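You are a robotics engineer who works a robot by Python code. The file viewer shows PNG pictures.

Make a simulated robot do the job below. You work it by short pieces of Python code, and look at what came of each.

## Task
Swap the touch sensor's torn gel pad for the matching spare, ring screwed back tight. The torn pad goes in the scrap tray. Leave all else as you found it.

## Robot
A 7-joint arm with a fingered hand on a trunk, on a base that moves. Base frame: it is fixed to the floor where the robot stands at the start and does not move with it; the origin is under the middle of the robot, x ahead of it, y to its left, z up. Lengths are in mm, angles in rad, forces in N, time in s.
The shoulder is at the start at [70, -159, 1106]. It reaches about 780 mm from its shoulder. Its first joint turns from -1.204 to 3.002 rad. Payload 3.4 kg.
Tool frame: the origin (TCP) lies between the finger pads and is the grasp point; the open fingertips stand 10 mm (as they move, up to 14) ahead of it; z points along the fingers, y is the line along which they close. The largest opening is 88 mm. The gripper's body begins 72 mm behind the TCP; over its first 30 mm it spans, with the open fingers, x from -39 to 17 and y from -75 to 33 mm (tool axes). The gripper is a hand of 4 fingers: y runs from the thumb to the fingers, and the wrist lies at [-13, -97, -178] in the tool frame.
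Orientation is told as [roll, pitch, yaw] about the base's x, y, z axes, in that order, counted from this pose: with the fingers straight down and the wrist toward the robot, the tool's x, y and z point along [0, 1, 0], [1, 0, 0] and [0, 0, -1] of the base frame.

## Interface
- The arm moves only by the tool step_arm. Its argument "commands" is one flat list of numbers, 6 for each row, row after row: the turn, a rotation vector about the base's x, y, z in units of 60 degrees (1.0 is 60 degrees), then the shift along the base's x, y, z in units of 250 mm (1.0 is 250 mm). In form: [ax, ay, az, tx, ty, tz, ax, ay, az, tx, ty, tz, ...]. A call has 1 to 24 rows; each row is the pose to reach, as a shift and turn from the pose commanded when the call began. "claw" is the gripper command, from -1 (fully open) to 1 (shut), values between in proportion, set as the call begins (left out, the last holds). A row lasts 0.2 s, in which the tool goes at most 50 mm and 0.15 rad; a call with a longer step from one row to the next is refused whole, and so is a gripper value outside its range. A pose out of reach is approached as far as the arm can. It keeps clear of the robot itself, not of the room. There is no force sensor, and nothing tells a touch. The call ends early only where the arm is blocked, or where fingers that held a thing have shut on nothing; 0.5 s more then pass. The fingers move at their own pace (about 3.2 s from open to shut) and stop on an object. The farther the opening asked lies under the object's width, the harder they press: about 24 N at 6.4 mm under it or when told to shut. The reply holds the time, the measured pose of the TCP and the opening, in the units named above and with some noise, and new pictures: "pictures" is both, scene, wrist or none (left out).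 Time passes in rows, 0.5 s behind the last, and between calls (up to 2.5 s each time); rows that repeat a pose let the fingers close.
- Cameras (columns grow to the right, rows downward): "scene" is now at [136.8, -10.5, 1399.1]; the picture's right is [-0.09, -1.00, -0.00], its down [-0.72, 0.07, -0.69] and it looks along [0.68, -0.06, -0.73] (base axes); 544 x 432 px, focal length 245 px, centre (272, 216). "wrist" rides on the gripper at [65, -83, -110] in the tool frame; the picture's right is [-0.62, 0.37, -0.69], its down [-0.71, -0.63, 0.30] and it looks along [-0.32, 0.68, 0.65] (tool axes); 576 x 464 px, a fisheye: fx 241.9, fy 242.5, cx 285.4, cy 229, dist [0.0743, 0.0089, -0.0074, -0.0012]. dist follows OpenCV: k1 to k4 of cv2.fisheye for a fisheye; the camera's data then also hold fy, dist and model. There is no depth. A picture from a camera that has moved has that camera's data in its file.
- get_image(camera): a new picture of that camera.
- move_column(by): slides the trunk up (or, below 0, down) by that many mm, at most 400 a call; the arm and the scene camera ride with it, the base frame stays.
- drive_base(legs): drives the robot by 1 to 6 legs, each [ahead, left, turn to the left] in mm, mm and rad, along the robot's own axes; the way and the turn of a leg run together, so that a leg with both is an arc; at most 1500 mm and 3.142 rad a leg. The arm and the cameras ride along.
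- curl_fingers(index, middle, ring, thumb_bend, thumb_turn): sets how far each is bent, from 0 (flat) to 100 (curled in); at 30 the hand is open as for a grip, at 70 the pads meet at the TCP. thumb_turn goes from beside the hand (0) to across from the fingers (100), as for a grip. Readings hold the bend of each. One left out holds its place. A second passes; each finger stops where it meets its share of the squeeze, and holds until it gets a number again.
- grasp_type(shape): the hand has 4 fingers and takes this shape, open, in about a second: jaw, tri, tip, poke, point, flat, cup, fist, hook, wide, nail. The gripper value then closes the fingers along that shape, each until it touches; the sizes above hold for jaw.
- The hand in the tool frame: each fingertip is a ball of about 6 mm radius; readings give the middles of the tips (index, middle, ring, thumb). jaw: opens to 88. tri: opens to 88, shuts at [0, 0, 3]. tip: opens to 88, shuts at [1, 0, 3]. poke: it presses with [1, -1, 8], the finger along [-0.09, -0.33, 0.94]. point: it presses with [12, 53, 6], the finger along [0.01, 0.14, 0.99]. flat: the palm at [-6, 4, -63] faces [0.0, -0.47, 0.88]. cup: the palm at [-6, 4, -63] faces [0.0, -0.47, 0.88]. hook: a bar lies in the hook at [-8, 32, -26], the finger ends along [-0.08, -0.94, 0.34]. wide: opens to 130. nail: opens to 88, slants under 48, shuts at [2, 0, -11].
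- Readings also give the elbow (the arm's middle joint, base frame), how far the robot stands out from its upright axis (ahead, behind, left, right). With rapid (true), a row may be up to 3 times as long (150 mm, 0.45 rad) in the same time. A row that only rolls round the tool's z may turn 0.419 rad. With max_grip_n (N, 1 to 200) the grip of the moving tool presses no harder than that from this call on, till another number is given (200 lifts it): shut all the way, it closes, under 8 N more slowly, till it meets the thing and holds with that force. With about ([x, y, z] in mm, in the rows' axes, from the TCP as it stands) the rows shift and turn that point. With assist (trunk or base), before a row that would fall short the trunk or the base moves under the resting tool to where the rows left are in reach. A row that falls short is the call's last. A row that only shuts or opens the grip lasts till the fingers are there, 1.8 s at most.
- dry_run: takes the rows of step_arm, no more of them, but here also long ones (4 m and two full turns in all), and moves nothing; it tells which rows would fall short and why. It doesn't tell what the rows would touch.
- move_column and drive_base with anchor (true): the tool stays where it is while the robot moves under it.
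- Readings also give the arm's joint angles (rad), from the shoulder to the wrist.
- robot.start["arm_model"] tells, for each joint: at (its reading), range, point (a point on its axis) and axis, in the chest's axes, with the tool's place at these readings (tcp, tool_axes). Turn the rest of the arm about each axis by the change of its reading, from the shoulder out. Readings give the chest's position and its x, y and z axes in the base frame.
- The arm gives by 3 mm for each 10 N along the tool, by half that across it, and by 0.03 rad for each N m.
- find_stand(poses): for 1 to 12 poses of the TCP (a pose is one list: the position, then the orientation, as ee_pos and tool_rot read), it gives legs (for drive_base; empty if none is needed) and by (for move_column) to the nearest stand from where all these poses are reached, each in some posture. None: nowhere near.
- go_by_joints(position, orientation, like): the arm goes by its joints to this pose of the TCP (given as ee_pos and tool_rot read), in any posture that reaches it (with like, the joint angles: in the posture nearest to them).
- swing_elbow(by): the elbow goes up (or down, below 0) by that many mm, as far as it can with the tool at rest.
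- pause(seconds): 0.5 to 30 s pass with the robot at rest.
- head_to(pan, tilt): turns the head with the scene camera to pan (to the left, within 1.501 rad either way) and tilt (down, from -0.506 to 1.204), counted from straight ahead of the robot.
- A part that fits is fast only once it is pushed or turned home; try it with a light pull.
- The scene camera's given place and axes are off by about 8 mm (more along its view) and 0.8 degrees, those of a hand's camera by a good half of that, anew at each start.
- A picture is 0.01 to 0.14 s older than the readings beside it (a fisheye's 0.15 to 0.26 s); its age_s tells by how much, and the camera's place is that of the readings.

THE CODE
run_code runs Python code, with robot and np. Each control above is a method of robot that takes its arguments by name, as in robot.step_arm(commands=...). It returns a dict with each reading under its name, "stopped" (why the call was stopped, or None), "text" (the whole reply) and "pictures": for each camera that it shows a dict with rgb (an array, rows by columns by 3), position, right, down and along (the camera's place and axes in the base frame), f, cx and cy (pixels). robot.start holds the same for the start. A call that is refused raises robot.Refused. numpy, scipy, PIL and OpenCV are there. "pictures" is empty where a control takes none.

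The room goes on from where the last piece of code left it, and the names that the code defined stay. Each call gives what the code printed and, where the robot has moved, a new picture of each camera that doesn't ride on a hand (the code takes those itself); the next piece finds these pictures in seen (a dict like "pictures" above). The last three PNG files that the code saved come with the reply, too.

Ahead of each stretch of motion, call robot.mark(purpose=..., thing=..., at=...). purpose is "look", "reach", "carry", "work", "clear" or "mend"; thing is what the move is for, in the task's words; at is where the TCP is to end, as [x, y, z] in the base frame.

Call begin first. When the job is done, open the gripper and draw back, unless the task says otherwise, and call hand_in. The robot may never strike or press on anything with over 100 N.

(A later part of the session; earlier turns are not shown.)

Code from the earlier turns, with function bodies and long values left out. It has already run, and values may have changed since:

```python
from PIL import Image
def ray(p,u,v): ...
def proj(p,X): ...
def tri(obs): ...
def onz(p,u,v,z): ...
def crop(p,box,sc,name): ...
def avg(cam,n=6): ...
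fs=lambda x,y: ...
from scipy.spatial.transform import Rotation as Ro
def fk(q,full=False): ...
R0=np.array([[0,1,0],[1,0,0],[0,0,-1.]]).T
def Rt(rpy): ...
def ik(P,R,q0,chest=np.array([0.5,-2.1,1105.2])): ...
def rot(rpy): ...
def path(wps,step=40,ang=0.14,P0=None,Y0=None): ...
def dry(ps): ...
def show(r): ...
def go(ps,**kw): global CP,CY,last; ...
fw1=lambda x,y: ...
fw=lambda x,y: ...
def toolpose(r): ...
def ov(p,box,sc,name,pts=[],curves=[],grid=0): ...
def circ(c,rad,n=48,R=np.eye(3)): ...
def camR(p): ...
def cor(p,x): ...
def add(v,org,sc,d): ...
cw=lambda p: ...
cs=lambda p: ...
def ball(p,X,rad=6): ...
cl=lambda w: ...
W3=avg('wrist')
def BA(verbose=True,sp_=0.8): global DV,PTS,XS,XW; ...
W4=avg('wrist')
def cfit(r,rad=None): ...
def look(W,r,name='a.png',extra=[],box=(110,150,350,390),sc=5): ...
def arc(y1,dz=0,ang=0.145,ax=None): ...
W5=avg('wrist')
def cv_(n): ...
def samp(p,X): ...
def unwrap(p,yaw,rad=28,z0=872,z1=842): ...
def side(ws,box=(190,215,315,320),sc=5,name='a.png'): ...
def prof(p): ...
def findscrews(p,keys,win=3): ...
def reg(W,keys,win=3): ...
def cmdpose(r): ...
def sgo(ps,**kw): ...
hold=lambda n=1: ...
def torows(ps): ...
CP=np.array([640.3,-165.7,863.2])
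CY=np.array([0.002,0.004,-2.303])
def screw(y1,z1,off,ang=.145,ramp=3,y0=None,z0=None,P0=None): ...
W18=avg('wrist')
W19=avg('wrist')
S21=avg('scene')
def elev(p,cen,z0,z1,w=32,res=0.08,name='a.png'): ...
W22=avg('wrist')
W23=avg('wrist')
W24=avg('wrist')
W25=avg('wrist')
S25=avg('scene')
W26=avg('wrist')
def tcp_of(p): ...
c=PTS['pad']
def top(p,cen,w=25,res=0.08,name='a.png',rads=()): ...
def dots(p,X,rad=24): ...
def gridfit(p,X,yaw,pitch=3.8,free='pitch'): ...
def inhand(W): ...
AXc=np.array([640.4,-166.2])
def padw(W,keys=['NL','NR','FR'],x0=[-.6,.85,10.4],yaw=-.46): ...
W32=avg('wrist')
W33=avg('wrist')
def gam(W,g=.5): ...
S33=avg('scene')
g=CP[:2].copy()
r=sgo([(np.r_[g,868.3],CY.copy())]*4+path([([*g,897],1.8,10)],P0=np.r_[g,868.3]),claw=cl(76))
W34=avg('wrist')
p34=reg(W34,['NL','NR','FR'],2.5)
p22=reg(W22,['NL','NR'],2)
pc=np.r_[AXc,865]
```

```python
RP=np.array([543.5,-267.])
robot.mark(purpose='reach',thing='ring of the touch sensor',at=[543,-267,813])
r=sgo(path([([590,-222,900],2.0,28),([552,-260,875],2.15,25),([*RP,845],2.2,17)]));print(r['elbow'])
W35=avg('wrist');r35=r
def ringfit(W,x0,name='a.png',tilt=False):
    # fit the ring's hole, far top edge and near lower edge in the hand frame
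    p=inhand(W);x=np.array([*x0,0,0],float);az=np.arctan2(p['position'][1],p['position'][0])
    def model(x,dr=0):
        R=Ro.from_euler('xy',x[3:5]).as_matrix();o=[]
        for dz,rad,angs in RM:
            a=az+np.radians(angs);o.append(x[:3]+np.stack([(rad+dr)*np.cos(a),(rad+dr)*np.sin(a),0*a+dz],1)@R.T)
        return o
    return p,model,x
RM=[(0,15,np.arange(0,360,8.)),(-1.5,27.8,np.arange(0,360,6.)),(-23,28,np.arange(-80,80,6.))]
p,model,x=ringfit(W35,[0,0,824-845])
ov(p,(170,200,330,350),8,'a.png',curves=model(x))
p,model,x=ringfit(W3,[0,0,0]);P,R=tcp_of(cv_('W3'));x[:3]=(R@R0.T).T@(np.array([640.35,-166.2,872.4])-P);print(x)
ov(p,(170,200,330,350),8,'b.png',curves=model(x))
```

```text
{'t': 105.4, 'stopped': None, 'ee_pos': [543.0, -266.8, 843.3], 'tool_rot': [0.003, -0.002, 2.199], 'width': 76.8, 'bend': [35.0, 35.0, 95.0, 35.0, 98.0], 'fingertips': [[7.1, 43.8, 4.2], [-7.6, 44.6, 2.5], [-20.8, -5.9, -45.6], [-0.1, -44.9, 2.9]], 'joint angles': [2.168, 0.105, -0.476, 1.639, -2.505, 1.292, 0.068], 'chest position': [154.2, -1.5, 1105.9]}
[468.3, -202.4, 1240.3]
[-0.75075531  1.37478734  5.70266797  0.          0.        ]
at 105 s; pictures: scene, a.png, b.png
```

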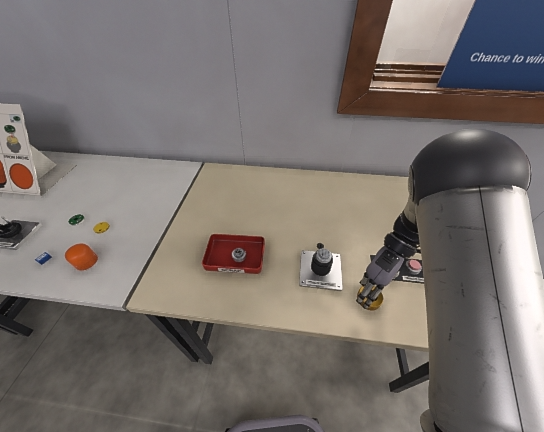

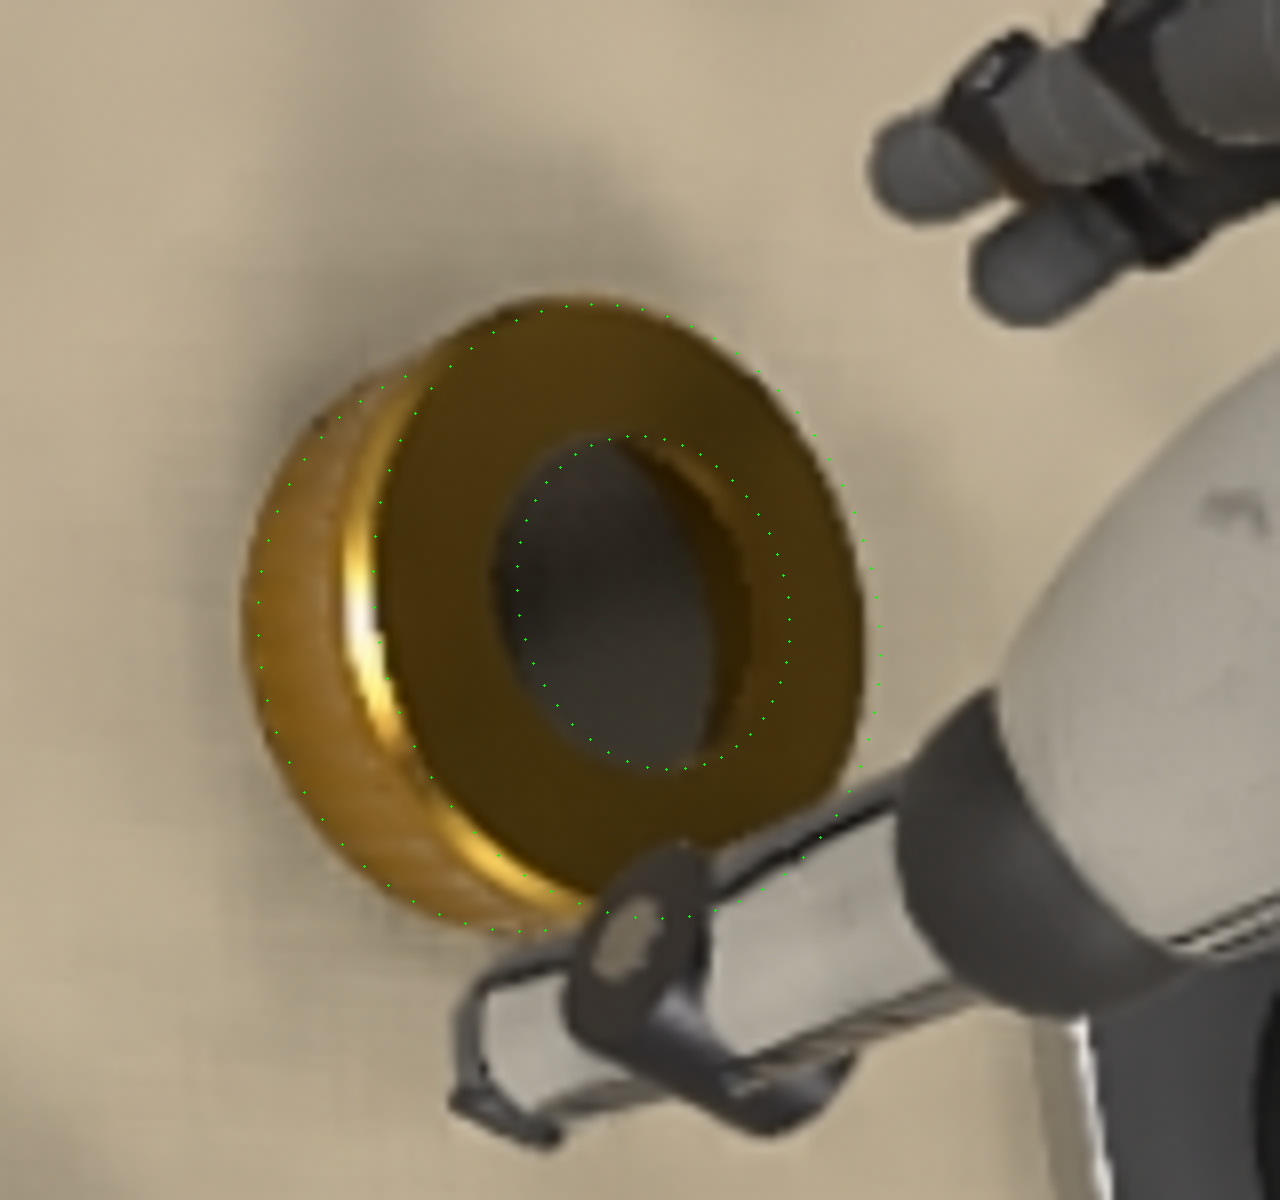

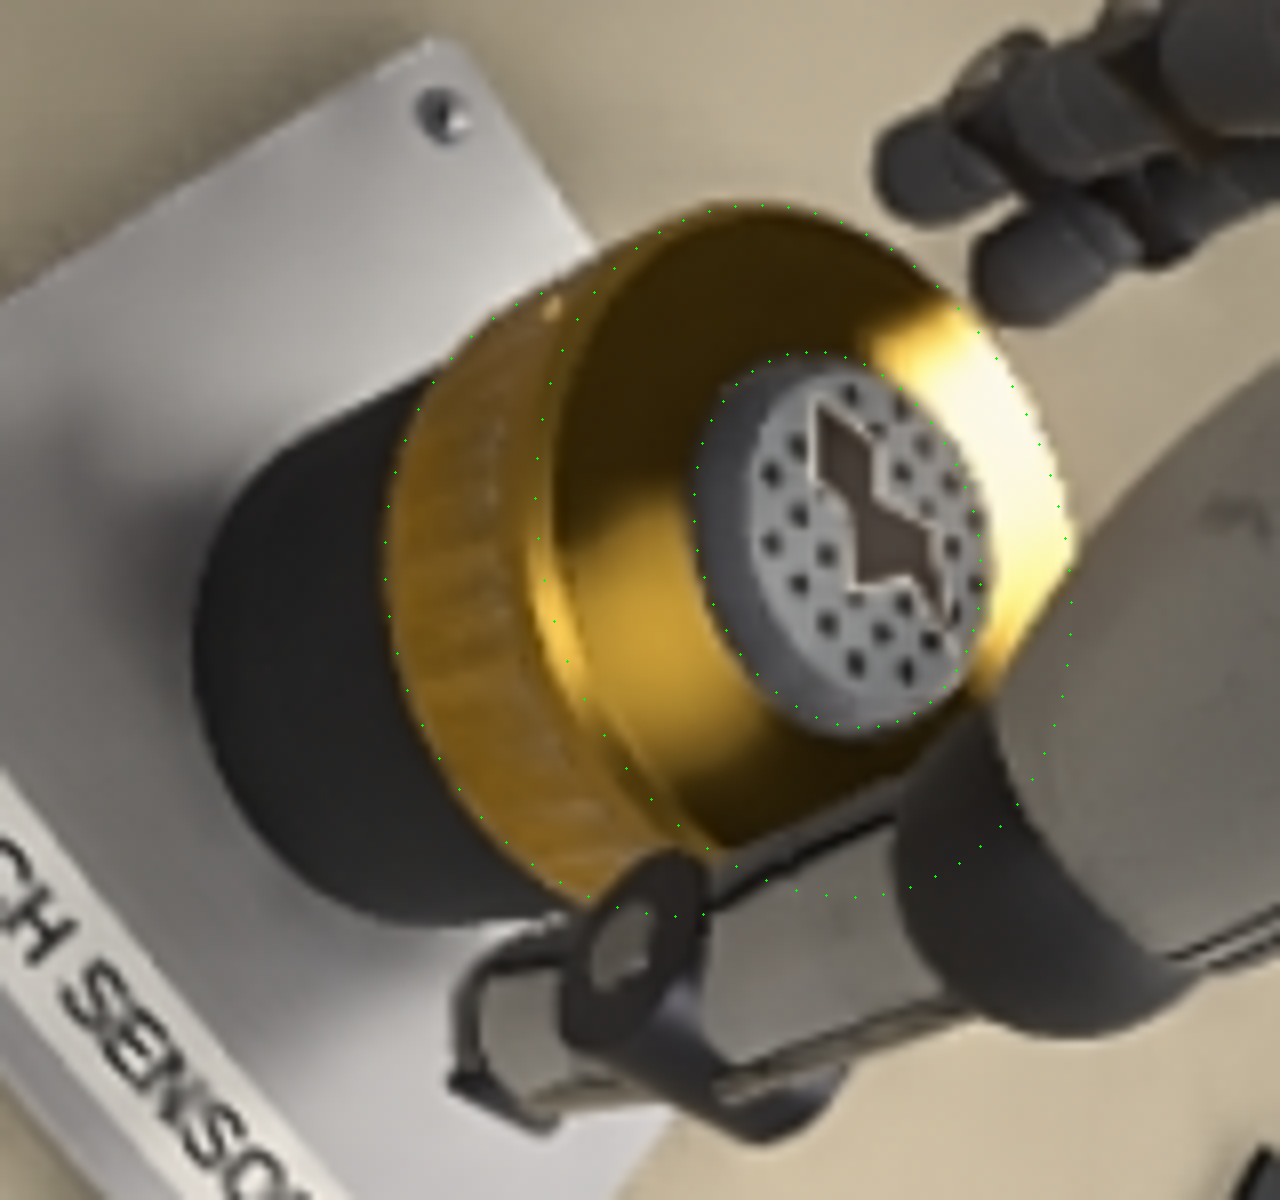

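```python
g=RP+[-.6,-1.2]
r=sgo(path([([*g,822],2.2,12),([*g,813.6],2.2,4.3)]))
r=sgo(hold(2),claw=1,max_grip_n=200);print(cfit(r))
W36=avg('wrist');r36=r
p,model,x=ringfit(W36,[0,0,823.5-813.3])
ov(p,(170,200,330,350),8,'a.png',curves=model(x))
```

```text
{'t': 106.5, 'stopped': None, 'ee_pos': [543.8, -268.0, 812.2], 'tool_rot': [0.003, -0.002, 2.199], 'width': 76.8, 'bend': [35.0, 35.0, 95.0, 35.0, 98.0], 'fingertips': [[7.1, 43.8, 4.2], [-7.6, 44.6, 2.5], [-20.8, -5.9, -45.6], [-0.1, -44.9, 2.9]], 'joint angles': [2.079, 0.127, -0.454, 1.592, -2.48, 1.251, 0.051], 'chest position': [154.3, -1.3, 1105.9]}
{'t': 108.8, 'stopped': None, 'ee_pos': [543.7, -267.9, 812.3], 'tool_rot': [0.003, -0.002, 2.199], 'width': 47.5, 'bend': [47.0, 47.0, 99.0, 48.0, 99.0], 'fingertips': [[8.1, 30.6, 4.1], [-7.3, 30.0, 3.5], [-20.9, -5.5, -52.5], [0.5, -32.3, 2.5]], 'joint angles': [2.08, 0.126, -0.454, 1.593, -2.48, 1.25, 0.051], 'chest position': [154.2, -1.3, 1105.9]}
(array([ 1.6 , -0.52, 31.8 ]), array([ 542.7, -269.3,  808.9]))
at 109 s; pictures: scene, a.png
```

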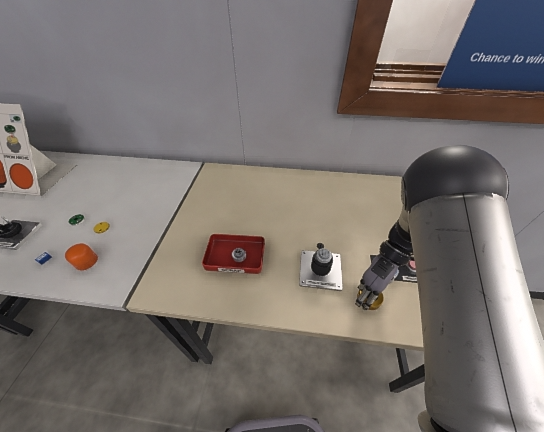

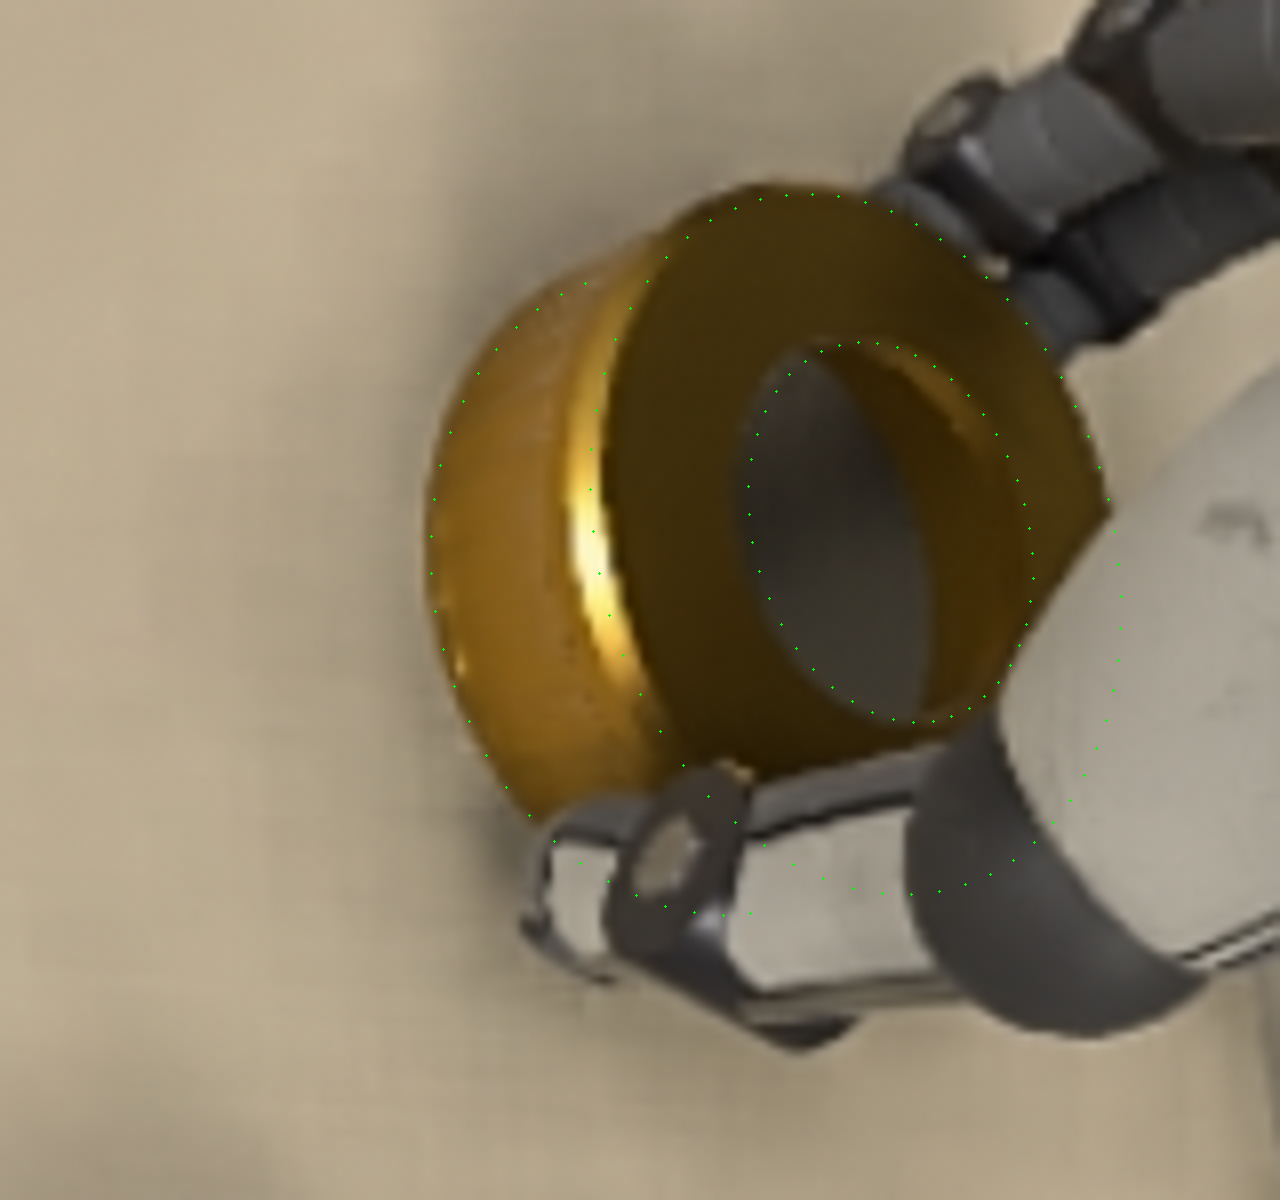

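```python
robot.mark(purpose='carry',thing='ring of the touch sensor',at=[640,-166,866])
h=AXc+[.5,.5]
r=sgo(path([([*g,825],2.2,6),([548,-263,880],2.2,22),([580,-230,906],2.2,22),([*(h-[5,5]),905],2.2,28),([*h,896],2.2,8),([*h,884],2.2,6)]));print(r['elbow'])
W37=avg('wrist');r37=r
p37=reg(W37,['NL','NR','FR'],2.5);P,R=tcp_of(p37);print(P,Ro.from_matrix(R@R0.T).as_euler('xyz').round(4))
p,model,x=ringfit(W37,[0,1,10.2])
ov(p,(170,200,330,350),8,'a.png',curves=model(x))
look(W37,r,name='b.png',extra=[circ([*c[:2],808.7],26)])
S37=avg('scene');crop(S37,(290,200,370,300),10,'c.png')
```

```text
{'t': 112.8, 'stopped': None, 'ee_pos': [641.9, -165.0, 883.2], 'tool_rot': [0.003, -0.002, 2.199], 'width': 46.7, 'bend': [47.0, 47.0, 100.0, 49.0, 100.0], 'fingertips': [[8.1, 30.6, 4.1], [-7.3, 30.0, 3.5], [-21.2, -4.6, -54.8], [0.5, -32.3, 2.5]], 'joint angles': [2.098, -0.08, -0.363, 1.292, -2.379, 1.482, 0.403], 'chest position': [155.9, -1.2, 1107.1]}
[480.7, -146.7, 1223.7]
reg [-1.01  1.   -0.97] [-1.56 -1.    0.79  0.01  0.44  0.68]
[ 640.56311446 -165.55972323  883.12498376] [ 0.0036 -0.0011  2.2043]
at 113 s; pictures: scene, a.png, b.png, c.png
```

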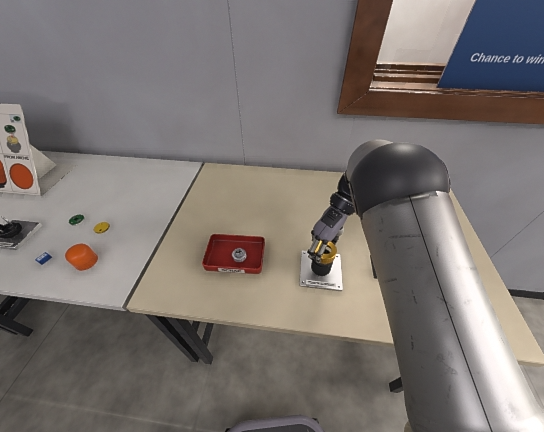

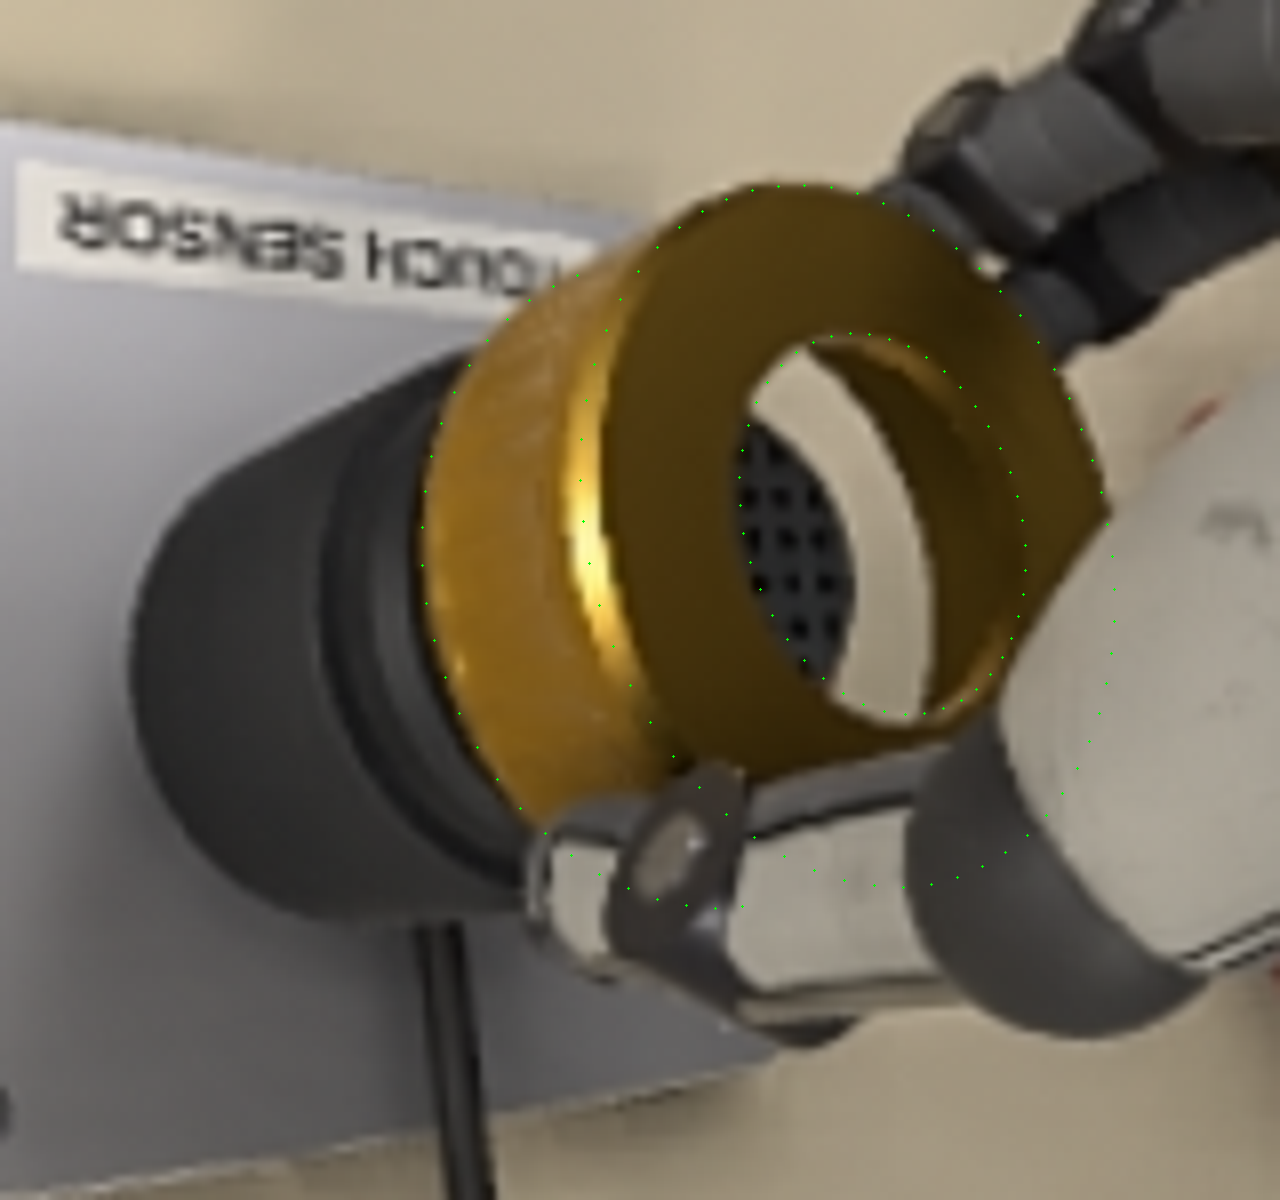

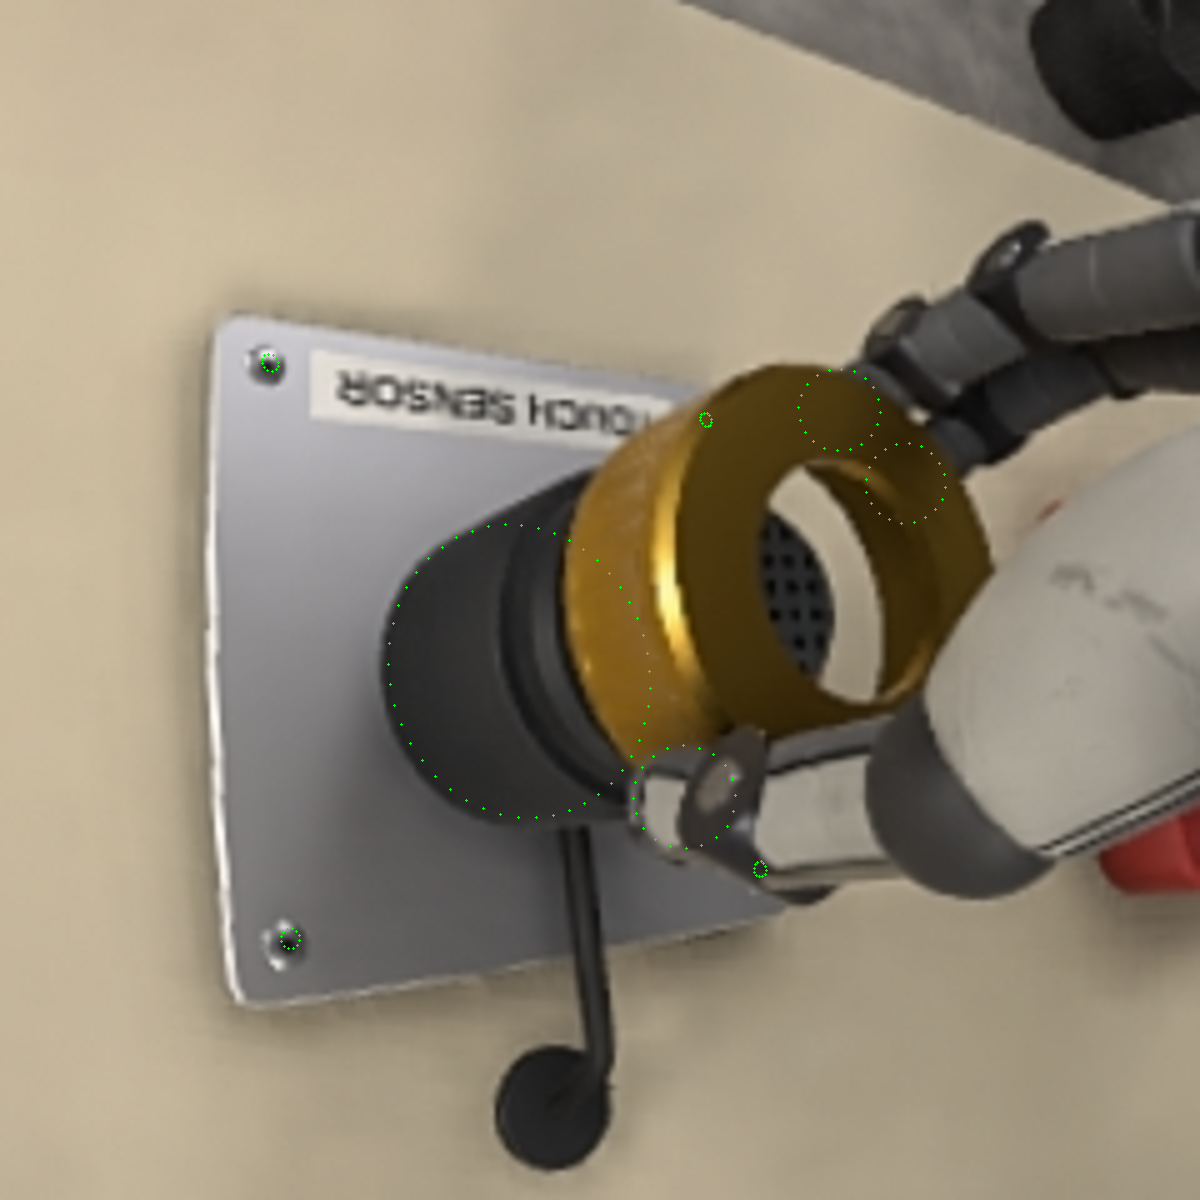

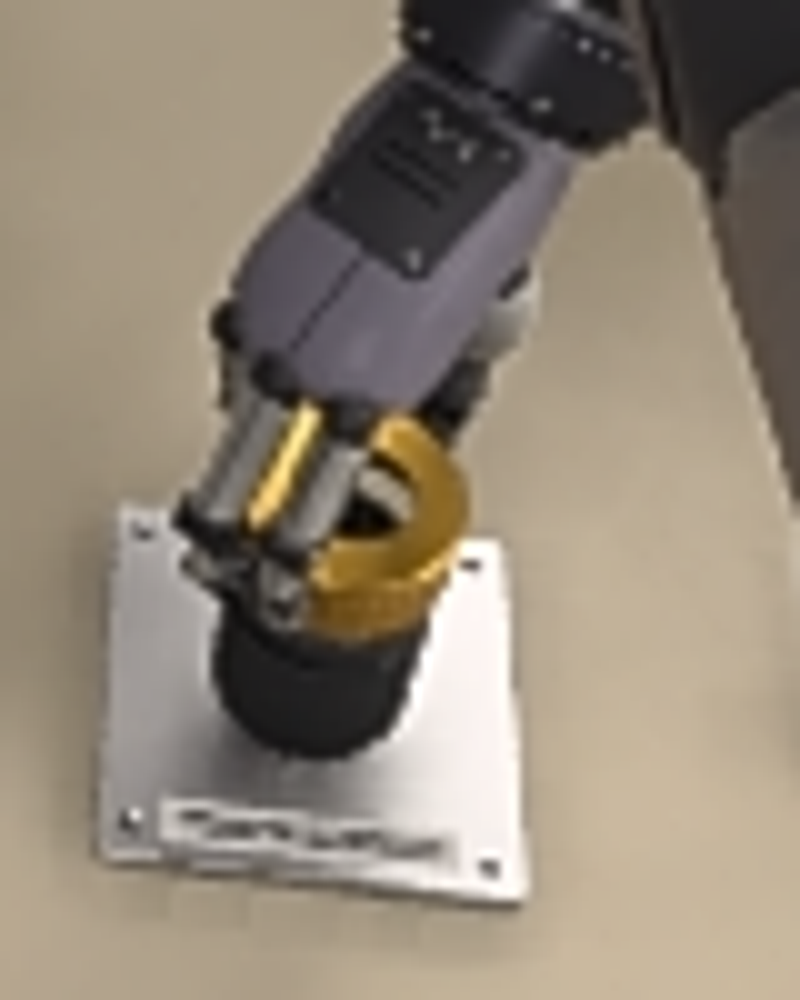

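```python
def ringw(W,keys,inh=[-.1,.7,-12.7]):
    p=reg(W,keys,2.5);P,R=tcp_of(p);b=P+R@R0.T@np.array(inh);print('tcp',P.round(2),'ring bottom',b.round(2));return p,b
p37,b=ringw(W37,['NR','FR'])
d=np.r_[[640.35,-166.2]-b[:2],0]
r=sgo(path([(CP+d+[0,0,-4],2.2,5),(CP+d+[0,0,-9],2.2,2.6)]))
W38=avg('wrist');r38=r
p38,b=ringw(W38,['NR','FR'])
side([gam(W37,.7),gam(W38,.7)],sc=7)
```

```text
reg [-0.77  0.52  0.2 ] [-0.03 -0.03  0.05 -0.04]
tcp [ 641.27 -165.8   884.51] ring bottom [ 640.71 -166.29  871.81]
{'t': 113.8, 'stopped': None, 'ee_pos': [642.3, -165.5, 876.0], 'tool_rot': [0.003, -0.002, 2.199], 'width': 45.3, 'bend': [47.0, 47.0, 100.0, 54.0, 100.0], 'fingertips': [[8.1, 30.6, 4.1], [-7.3, 30.0, 3.5], [-21.2, -4.6, -54.8], [-1.6, -32.4, 2.5]], 'joint angles': [2.08, -0.079, -0.363, 1.288, -2.375, 1.47, 0.396], 'chest position': [155.9, -1.2, 1107.1]}
reg [-1.38 -0.14  0.81] [ 0.14 -0.18 -0.13  0.07]
tcp [ 640.64 -165.72  876.26] ring bottom [ 640.08 -166.21  863.56]
at 114 s; pictures: scene, a.png
```

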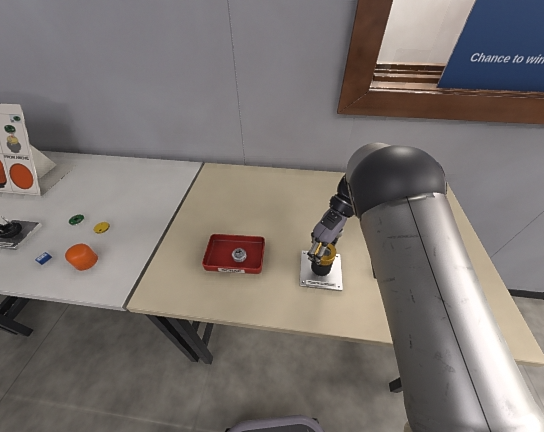

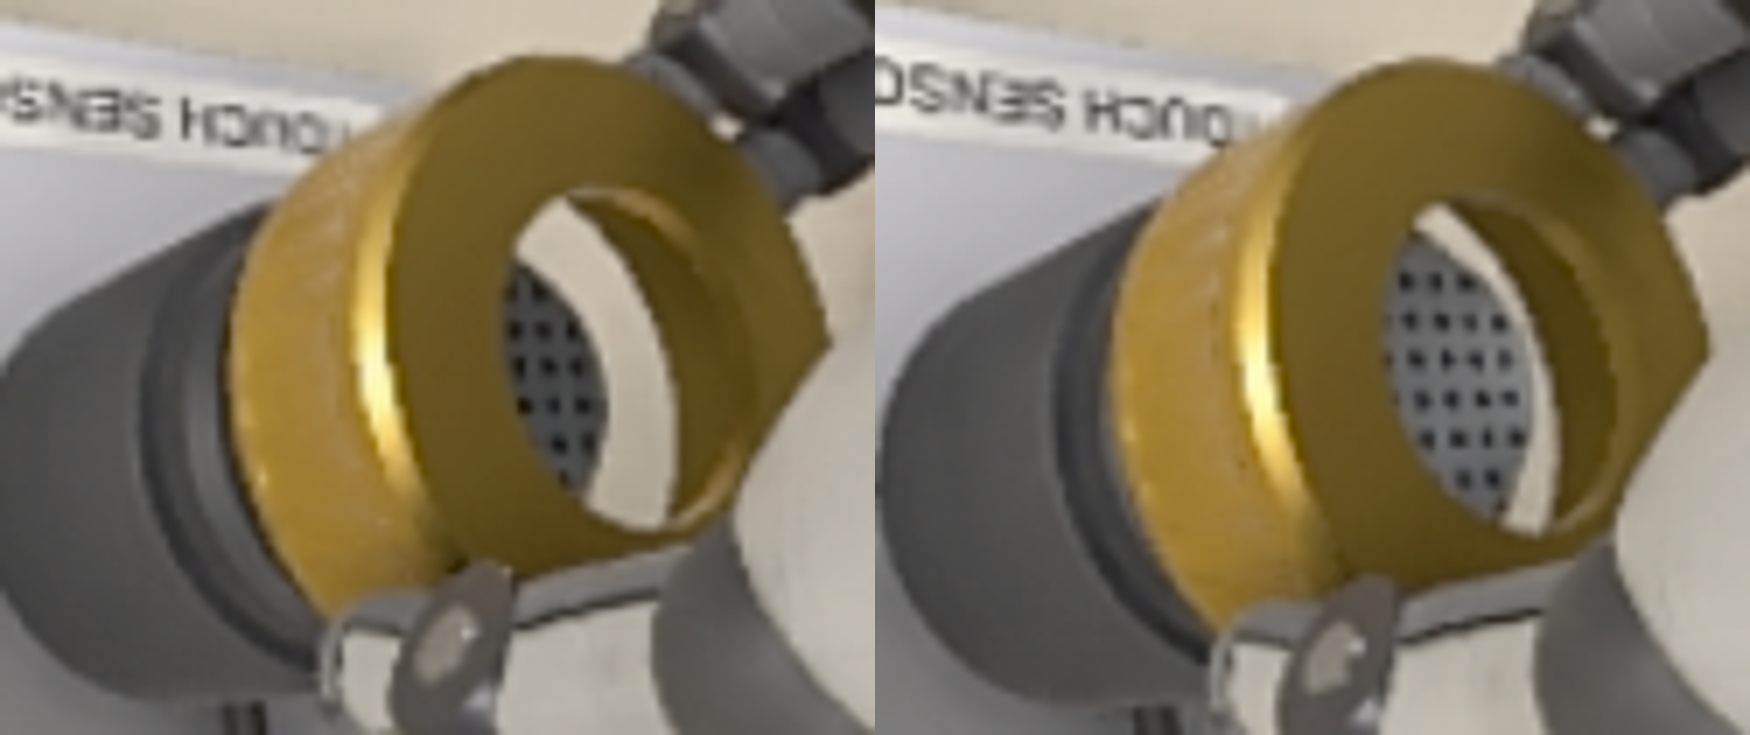

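```python
r=sgo(path([(CP+[-.3,-.4,-2],2.2,5),(CP+[-.3,-.4,-10.3],2.2,2.1)]))
W39=avg('wrist');r39=r
p39,b=ringw(W39,['NR','FR'],[-.1,0,-12.7]);print(prof(p39),CP)
side([gam(W38,.7),gam(W39,.7)],sc=7)
for W,k in((W3,['NL','NR','FL']),(W4,['NL','NR','FL']),(W5,['NL','NR','FR']),(W18,['NL','NR','FL']),(W19,['NL','NR','FR'])): print(prof(reg(W,k,2.5)))
```

```text
{'t': 115.0, 'stopped': None, 'ee_pos': [639.9, -164.3, 866.5], 'tool_rot': [0.003, -0.002, 2.199], 'width': 45.4, 'bend': [47.0, 48.0, 100.0, 54.0, 100.0], 'fingertips': [[8.1, 30.6, 4.1], [-8.0, 31.8, 3.3], [-21.2, -4.6, -54.8], [0.2, -33.4, 2.3]], 'joint angles': [2.059, -0.077, -0.361, 1.285, -2.37, 1.456, 0.387], 'chest position': [155.6, -1.1, 1107.2]}
reg [-0.3   1.    1.56] [ 0.02 -0.2   0.09  0.13]
tcp [ 640.06 -166.55  867.54] ring bottom [ 640.07 -166.62  854.84]
[np.float64(853.95), np.float64(863.6)] [ 640.23580428 -166.01424824  864.7       ]
reg [0.21 0.54 1.13] [-0.14  0.06 -0.23 -0.01  0.48 -0.11]
[np.float64(849.5), np.float64(872.7)]
reg [ 0.65 -0.   -1.18] [-0.03  0.07 -0.18 -0.21  0.22  0.13]
[np.float64(849.65), np.float64(872.65)]
reg [-0.36 -0.28 -0.28] [ 0.1   0.29 -0.11 -0.2  -0.01 -0.01]
[np.float64(849.75), np.float64(871.2)]
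reg [-0.65 -1.16 -0.36] [-0.35  0.25  0.43 -0.33 -0.07  0.11]
[np.float64(854.25), np.float64(873.3)]
reg [-0.99  0.44 -0.49] [ 0.01  0.14 -0.07 -0.1   0.   -0.08]
[np.float64(857.05), np.float64(866.15)]
at 115 s; pictures: scene, a.png
```

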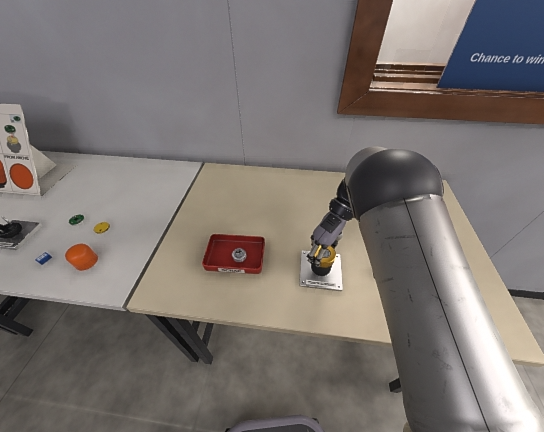

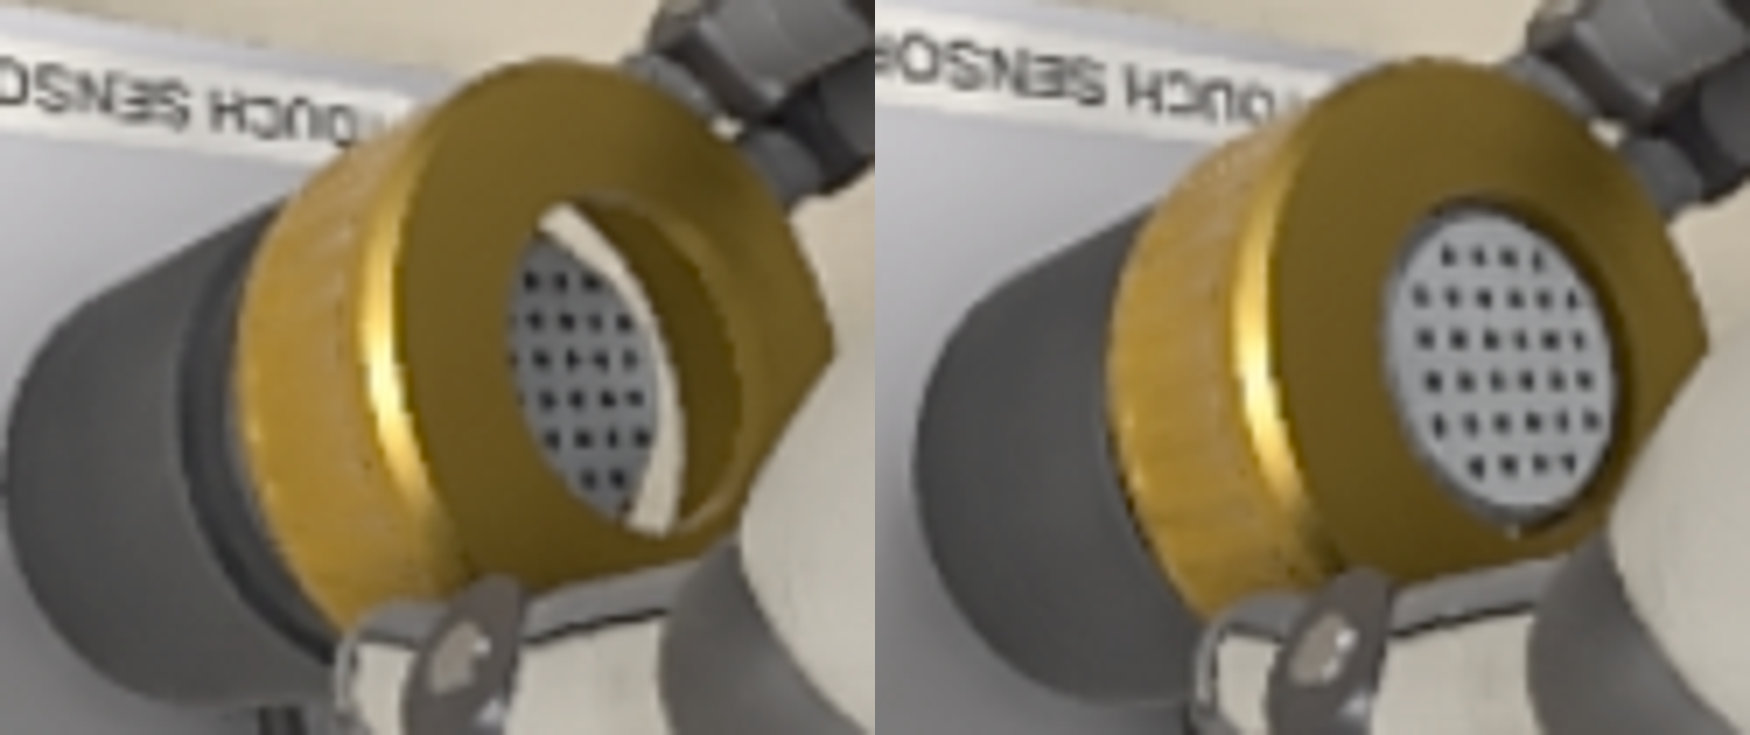

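```python
AXc=np.array([640.3,-166.05])
for an in(.145,.19,.22):
    ps=path([(np.r_[AXc,863.6],-2.3,40,an)])[:24];print([round(float(y[2]),2) for p,y in ps][-10:],dry(ps)[:150])
print([l for l in last['text'].split('\n') if 'allow' in l])
```

```text
[0.09, -0.05, -0.19, -0.33, -0.47, -0.61, -0.75, -0.89, -1.03, -1.17] every row is in reach
[-0.61, -0.8, -0.99, -1.17, -1.36, -1.55, -1.74, -1.92, -2.11, -2.3] every row is in reach
[-0.37, -0.59, -0.8, -1.01, -1.23, -1.44, -1.66, -1.87, -2.09, -2.3] every row is in reach
["joints allow a turn about the tool's z of: [2.094, -1.222]"]
at 115 s; pictures: scene
```

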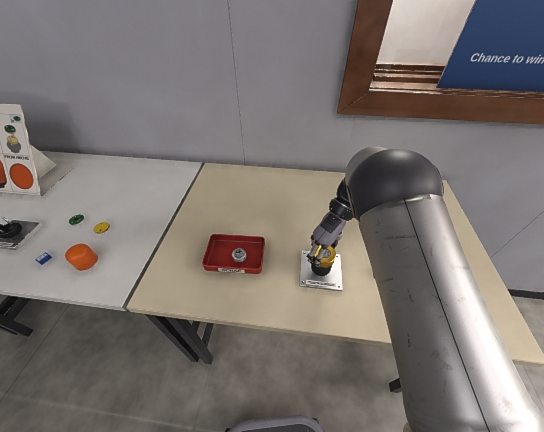

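```python
robot.mark(purpose='work',thing='ring of the touch sensor',at=[640,-166,864])
def keysfor(y):
    y=(y+np.pi)%(2*np.pi)-np.pi
    p=cw(robot.get_image(camera='wrist')['pictures']['wrist']);out=[]
    for k in('NL','NR','FL','FR'):
        u,v=proj(p,PTS[k])[0];X,Y=(u-110)*5,(v-150)*5
        if X<400 or (Y<340 and X<740) or Y>950: out.append(k)
    return out
def check(name='a.png'):
    W=avg('wrist');k=keysfor(CY[2]);p=reg(W,k,2.5);P,R=tcp_of(p)
    print(k,'tcp',P.round(1),'cmd',CP.round(1),'ring bottom',prof(p))
    crop(W,(110,150,350,390),4,name);return W
r=sgo(path([(np.r_[AXc,863.7],-2.3,40,.19)]));print(r['elbow'],cfit(r))
W40=check()
```

```text
{'t': 120.9, 'stopped': None, 'ee_pos': [640.0, -165.8, 867.2], 'tool_rot': [-0.001, -0.004, -2.293], 'width': 44.7, 'bend': [48.0, 48.0, 100.0, 55.0, 100.0], 'fingertips': [[8.4, 31.0, 3.2], [-7.0, 31.1, 3.3], [-21.2, -4.6, -54.8], [0.2, -33.4, 2.3]], 'joint angles': [1.972, 0.298, 0.672, 1.365, -1.028, -1.62, 3.002], 'chest position': [155.6, -0.3, 1106.4]}
[485.2, -227.7, 1190.1] (array([ 0.49, -0.72, 32.69]), array([ 640.8, -165.6,  864.3]))
reg [-0.22  0.53 -0.99] [-0.15 -0.36  0.57  0.33 -0.58 -0.07]
['NL', 'FL', 'FR'] tcp [ 639.9 -165.8  865.4] cmd [ 640.3 -166.   863.7] ring bottom [np.float64(853.1), np.float64(873.3)]
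at 121 s; pictures: scene, a.png
```

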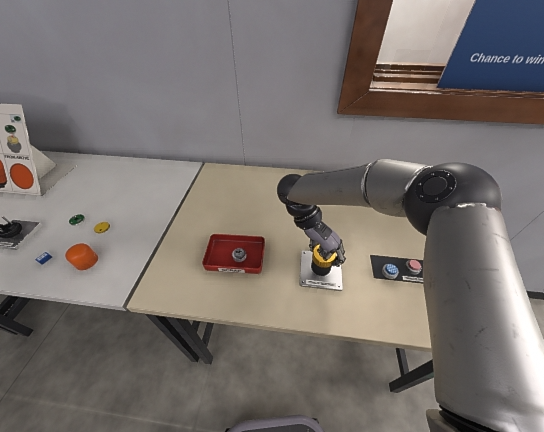

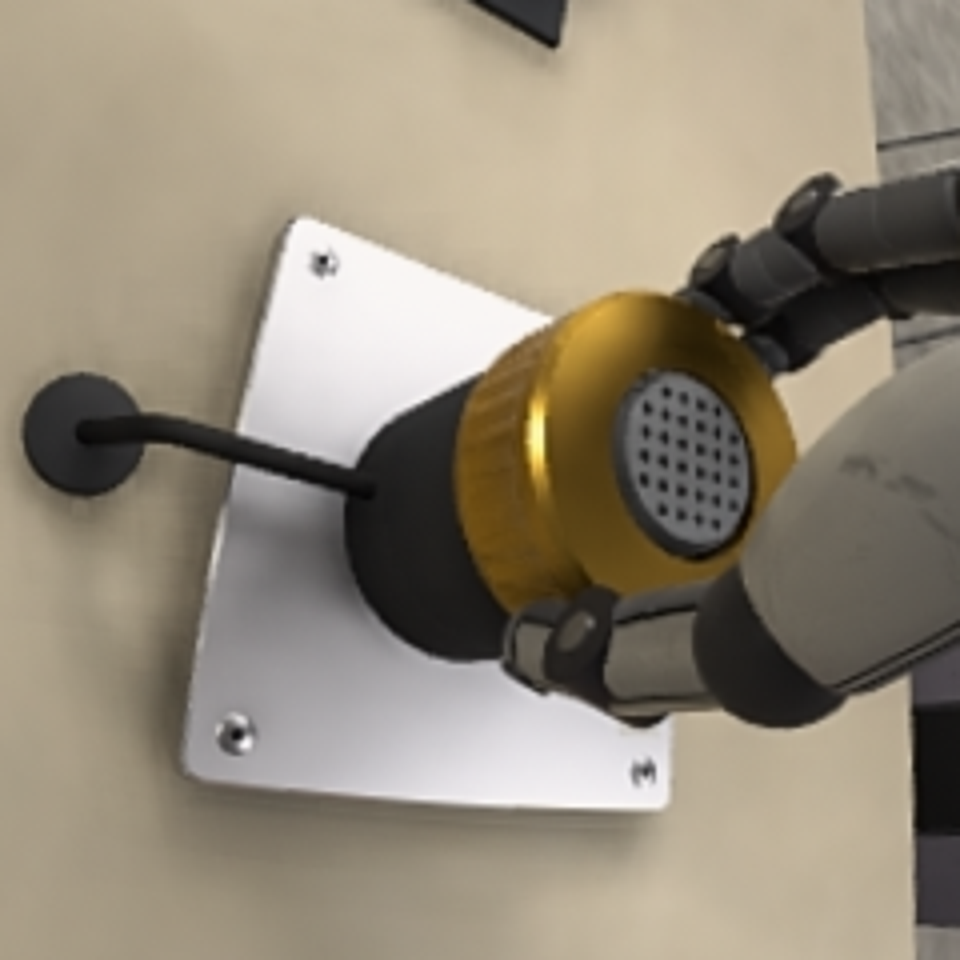

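```python
def windback(z,y=2.2):
    robot.mark(purpose='reach',thing='ring of the touch sensor',at=[640,-166,round(z)])
    pc=np.r_[AXc,z]
    r=sgo([(pc,CY.copy())]*2+path([(pc,y)],ang=.3,P0=pc),claw=cl(76));print(r['elbow']);return r
def stroke(y1,an=.205):
    dz=(y1-CY[2])*1.5/(2*np.pi)-.5
    robot.mark(purpose='work',thing='ring of the touch sensor',at=[640,-166,round(CP[2]+dz)])
    r=sgo(hold(2)+path([(CP+[0,0,dz],y1,40,an)]),claw=1);print(r['elbow']);return r
r=windback(865.0)
W41=check('b.png')
r=stroke(-2.3)
W42=check()
```

```text
{'t': 124.8, 'stopped': None, 'ee_pos': [640.9, -167.0, 865.1], 'tool_rot': [0.006, -0.003, 2.203], 'width': 78.9, 'bend': [36.0, 35.0, 95.0, 35.0, 98.0], 'fingertips': [[6.9, 40.7, 5.0], [-6.5, 43.9, 4.0], [-20.8, -5.7, -47.4], [0.4, -45.4, 2.9]], 'joint angles': [2.079, 0.016, -0.237, 1.274, -2.508, 1.4, 0.459], 'chest position': [155.8, -1.3, 1107.5]}
[482.6, -169.5, 1217.1]
reg [-0.18  0.33 -0.39] [ 0.28  0.08 -0.25 -0.05]
['NR', 'FR'] tcp [ 641.3 -166.5  865.3] cmd [ 640.3 -166.   865. ] ring bottom [np.float64(853.05), np.float64(873.35)]
{'t': 131.8, 'stopped': None, 'ee_pos': [640.0, -166.0, 863.9], 'tool_rot': [0.002, -0.002, -2.301], 'width': 44.3, 'bend': [47.0, 48.0, 100.0, 55.0, 99.0], 'fingertips': [[8.4, 31.4, 3.3], [-6.9, 31.2, 3.7], [-20.9, -3.1, -55.5], [0.4, -31.8, 2.2]], 'joint angles': [1.974, 0.293, 0.661, 1.368, -1.019, -1.609, 3.011], 'chest position': [155.5, -1.1, 1107.0]}
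[484.1, -223.5, 1196.0]
reg [-0.72  1.43  0.31] [ 0.04 -0.28  0.55  0.34 -0.63 -0.11]
['NL', 'FL', 'FR'] tcp [ 639.2 -165.1  863.5] cmd [ 640.3 -166.   863.4] ring bottom [np.float64(852.25), np.float64(873.15)]
at 132 s; pictures: scene, b.png, a.png
```

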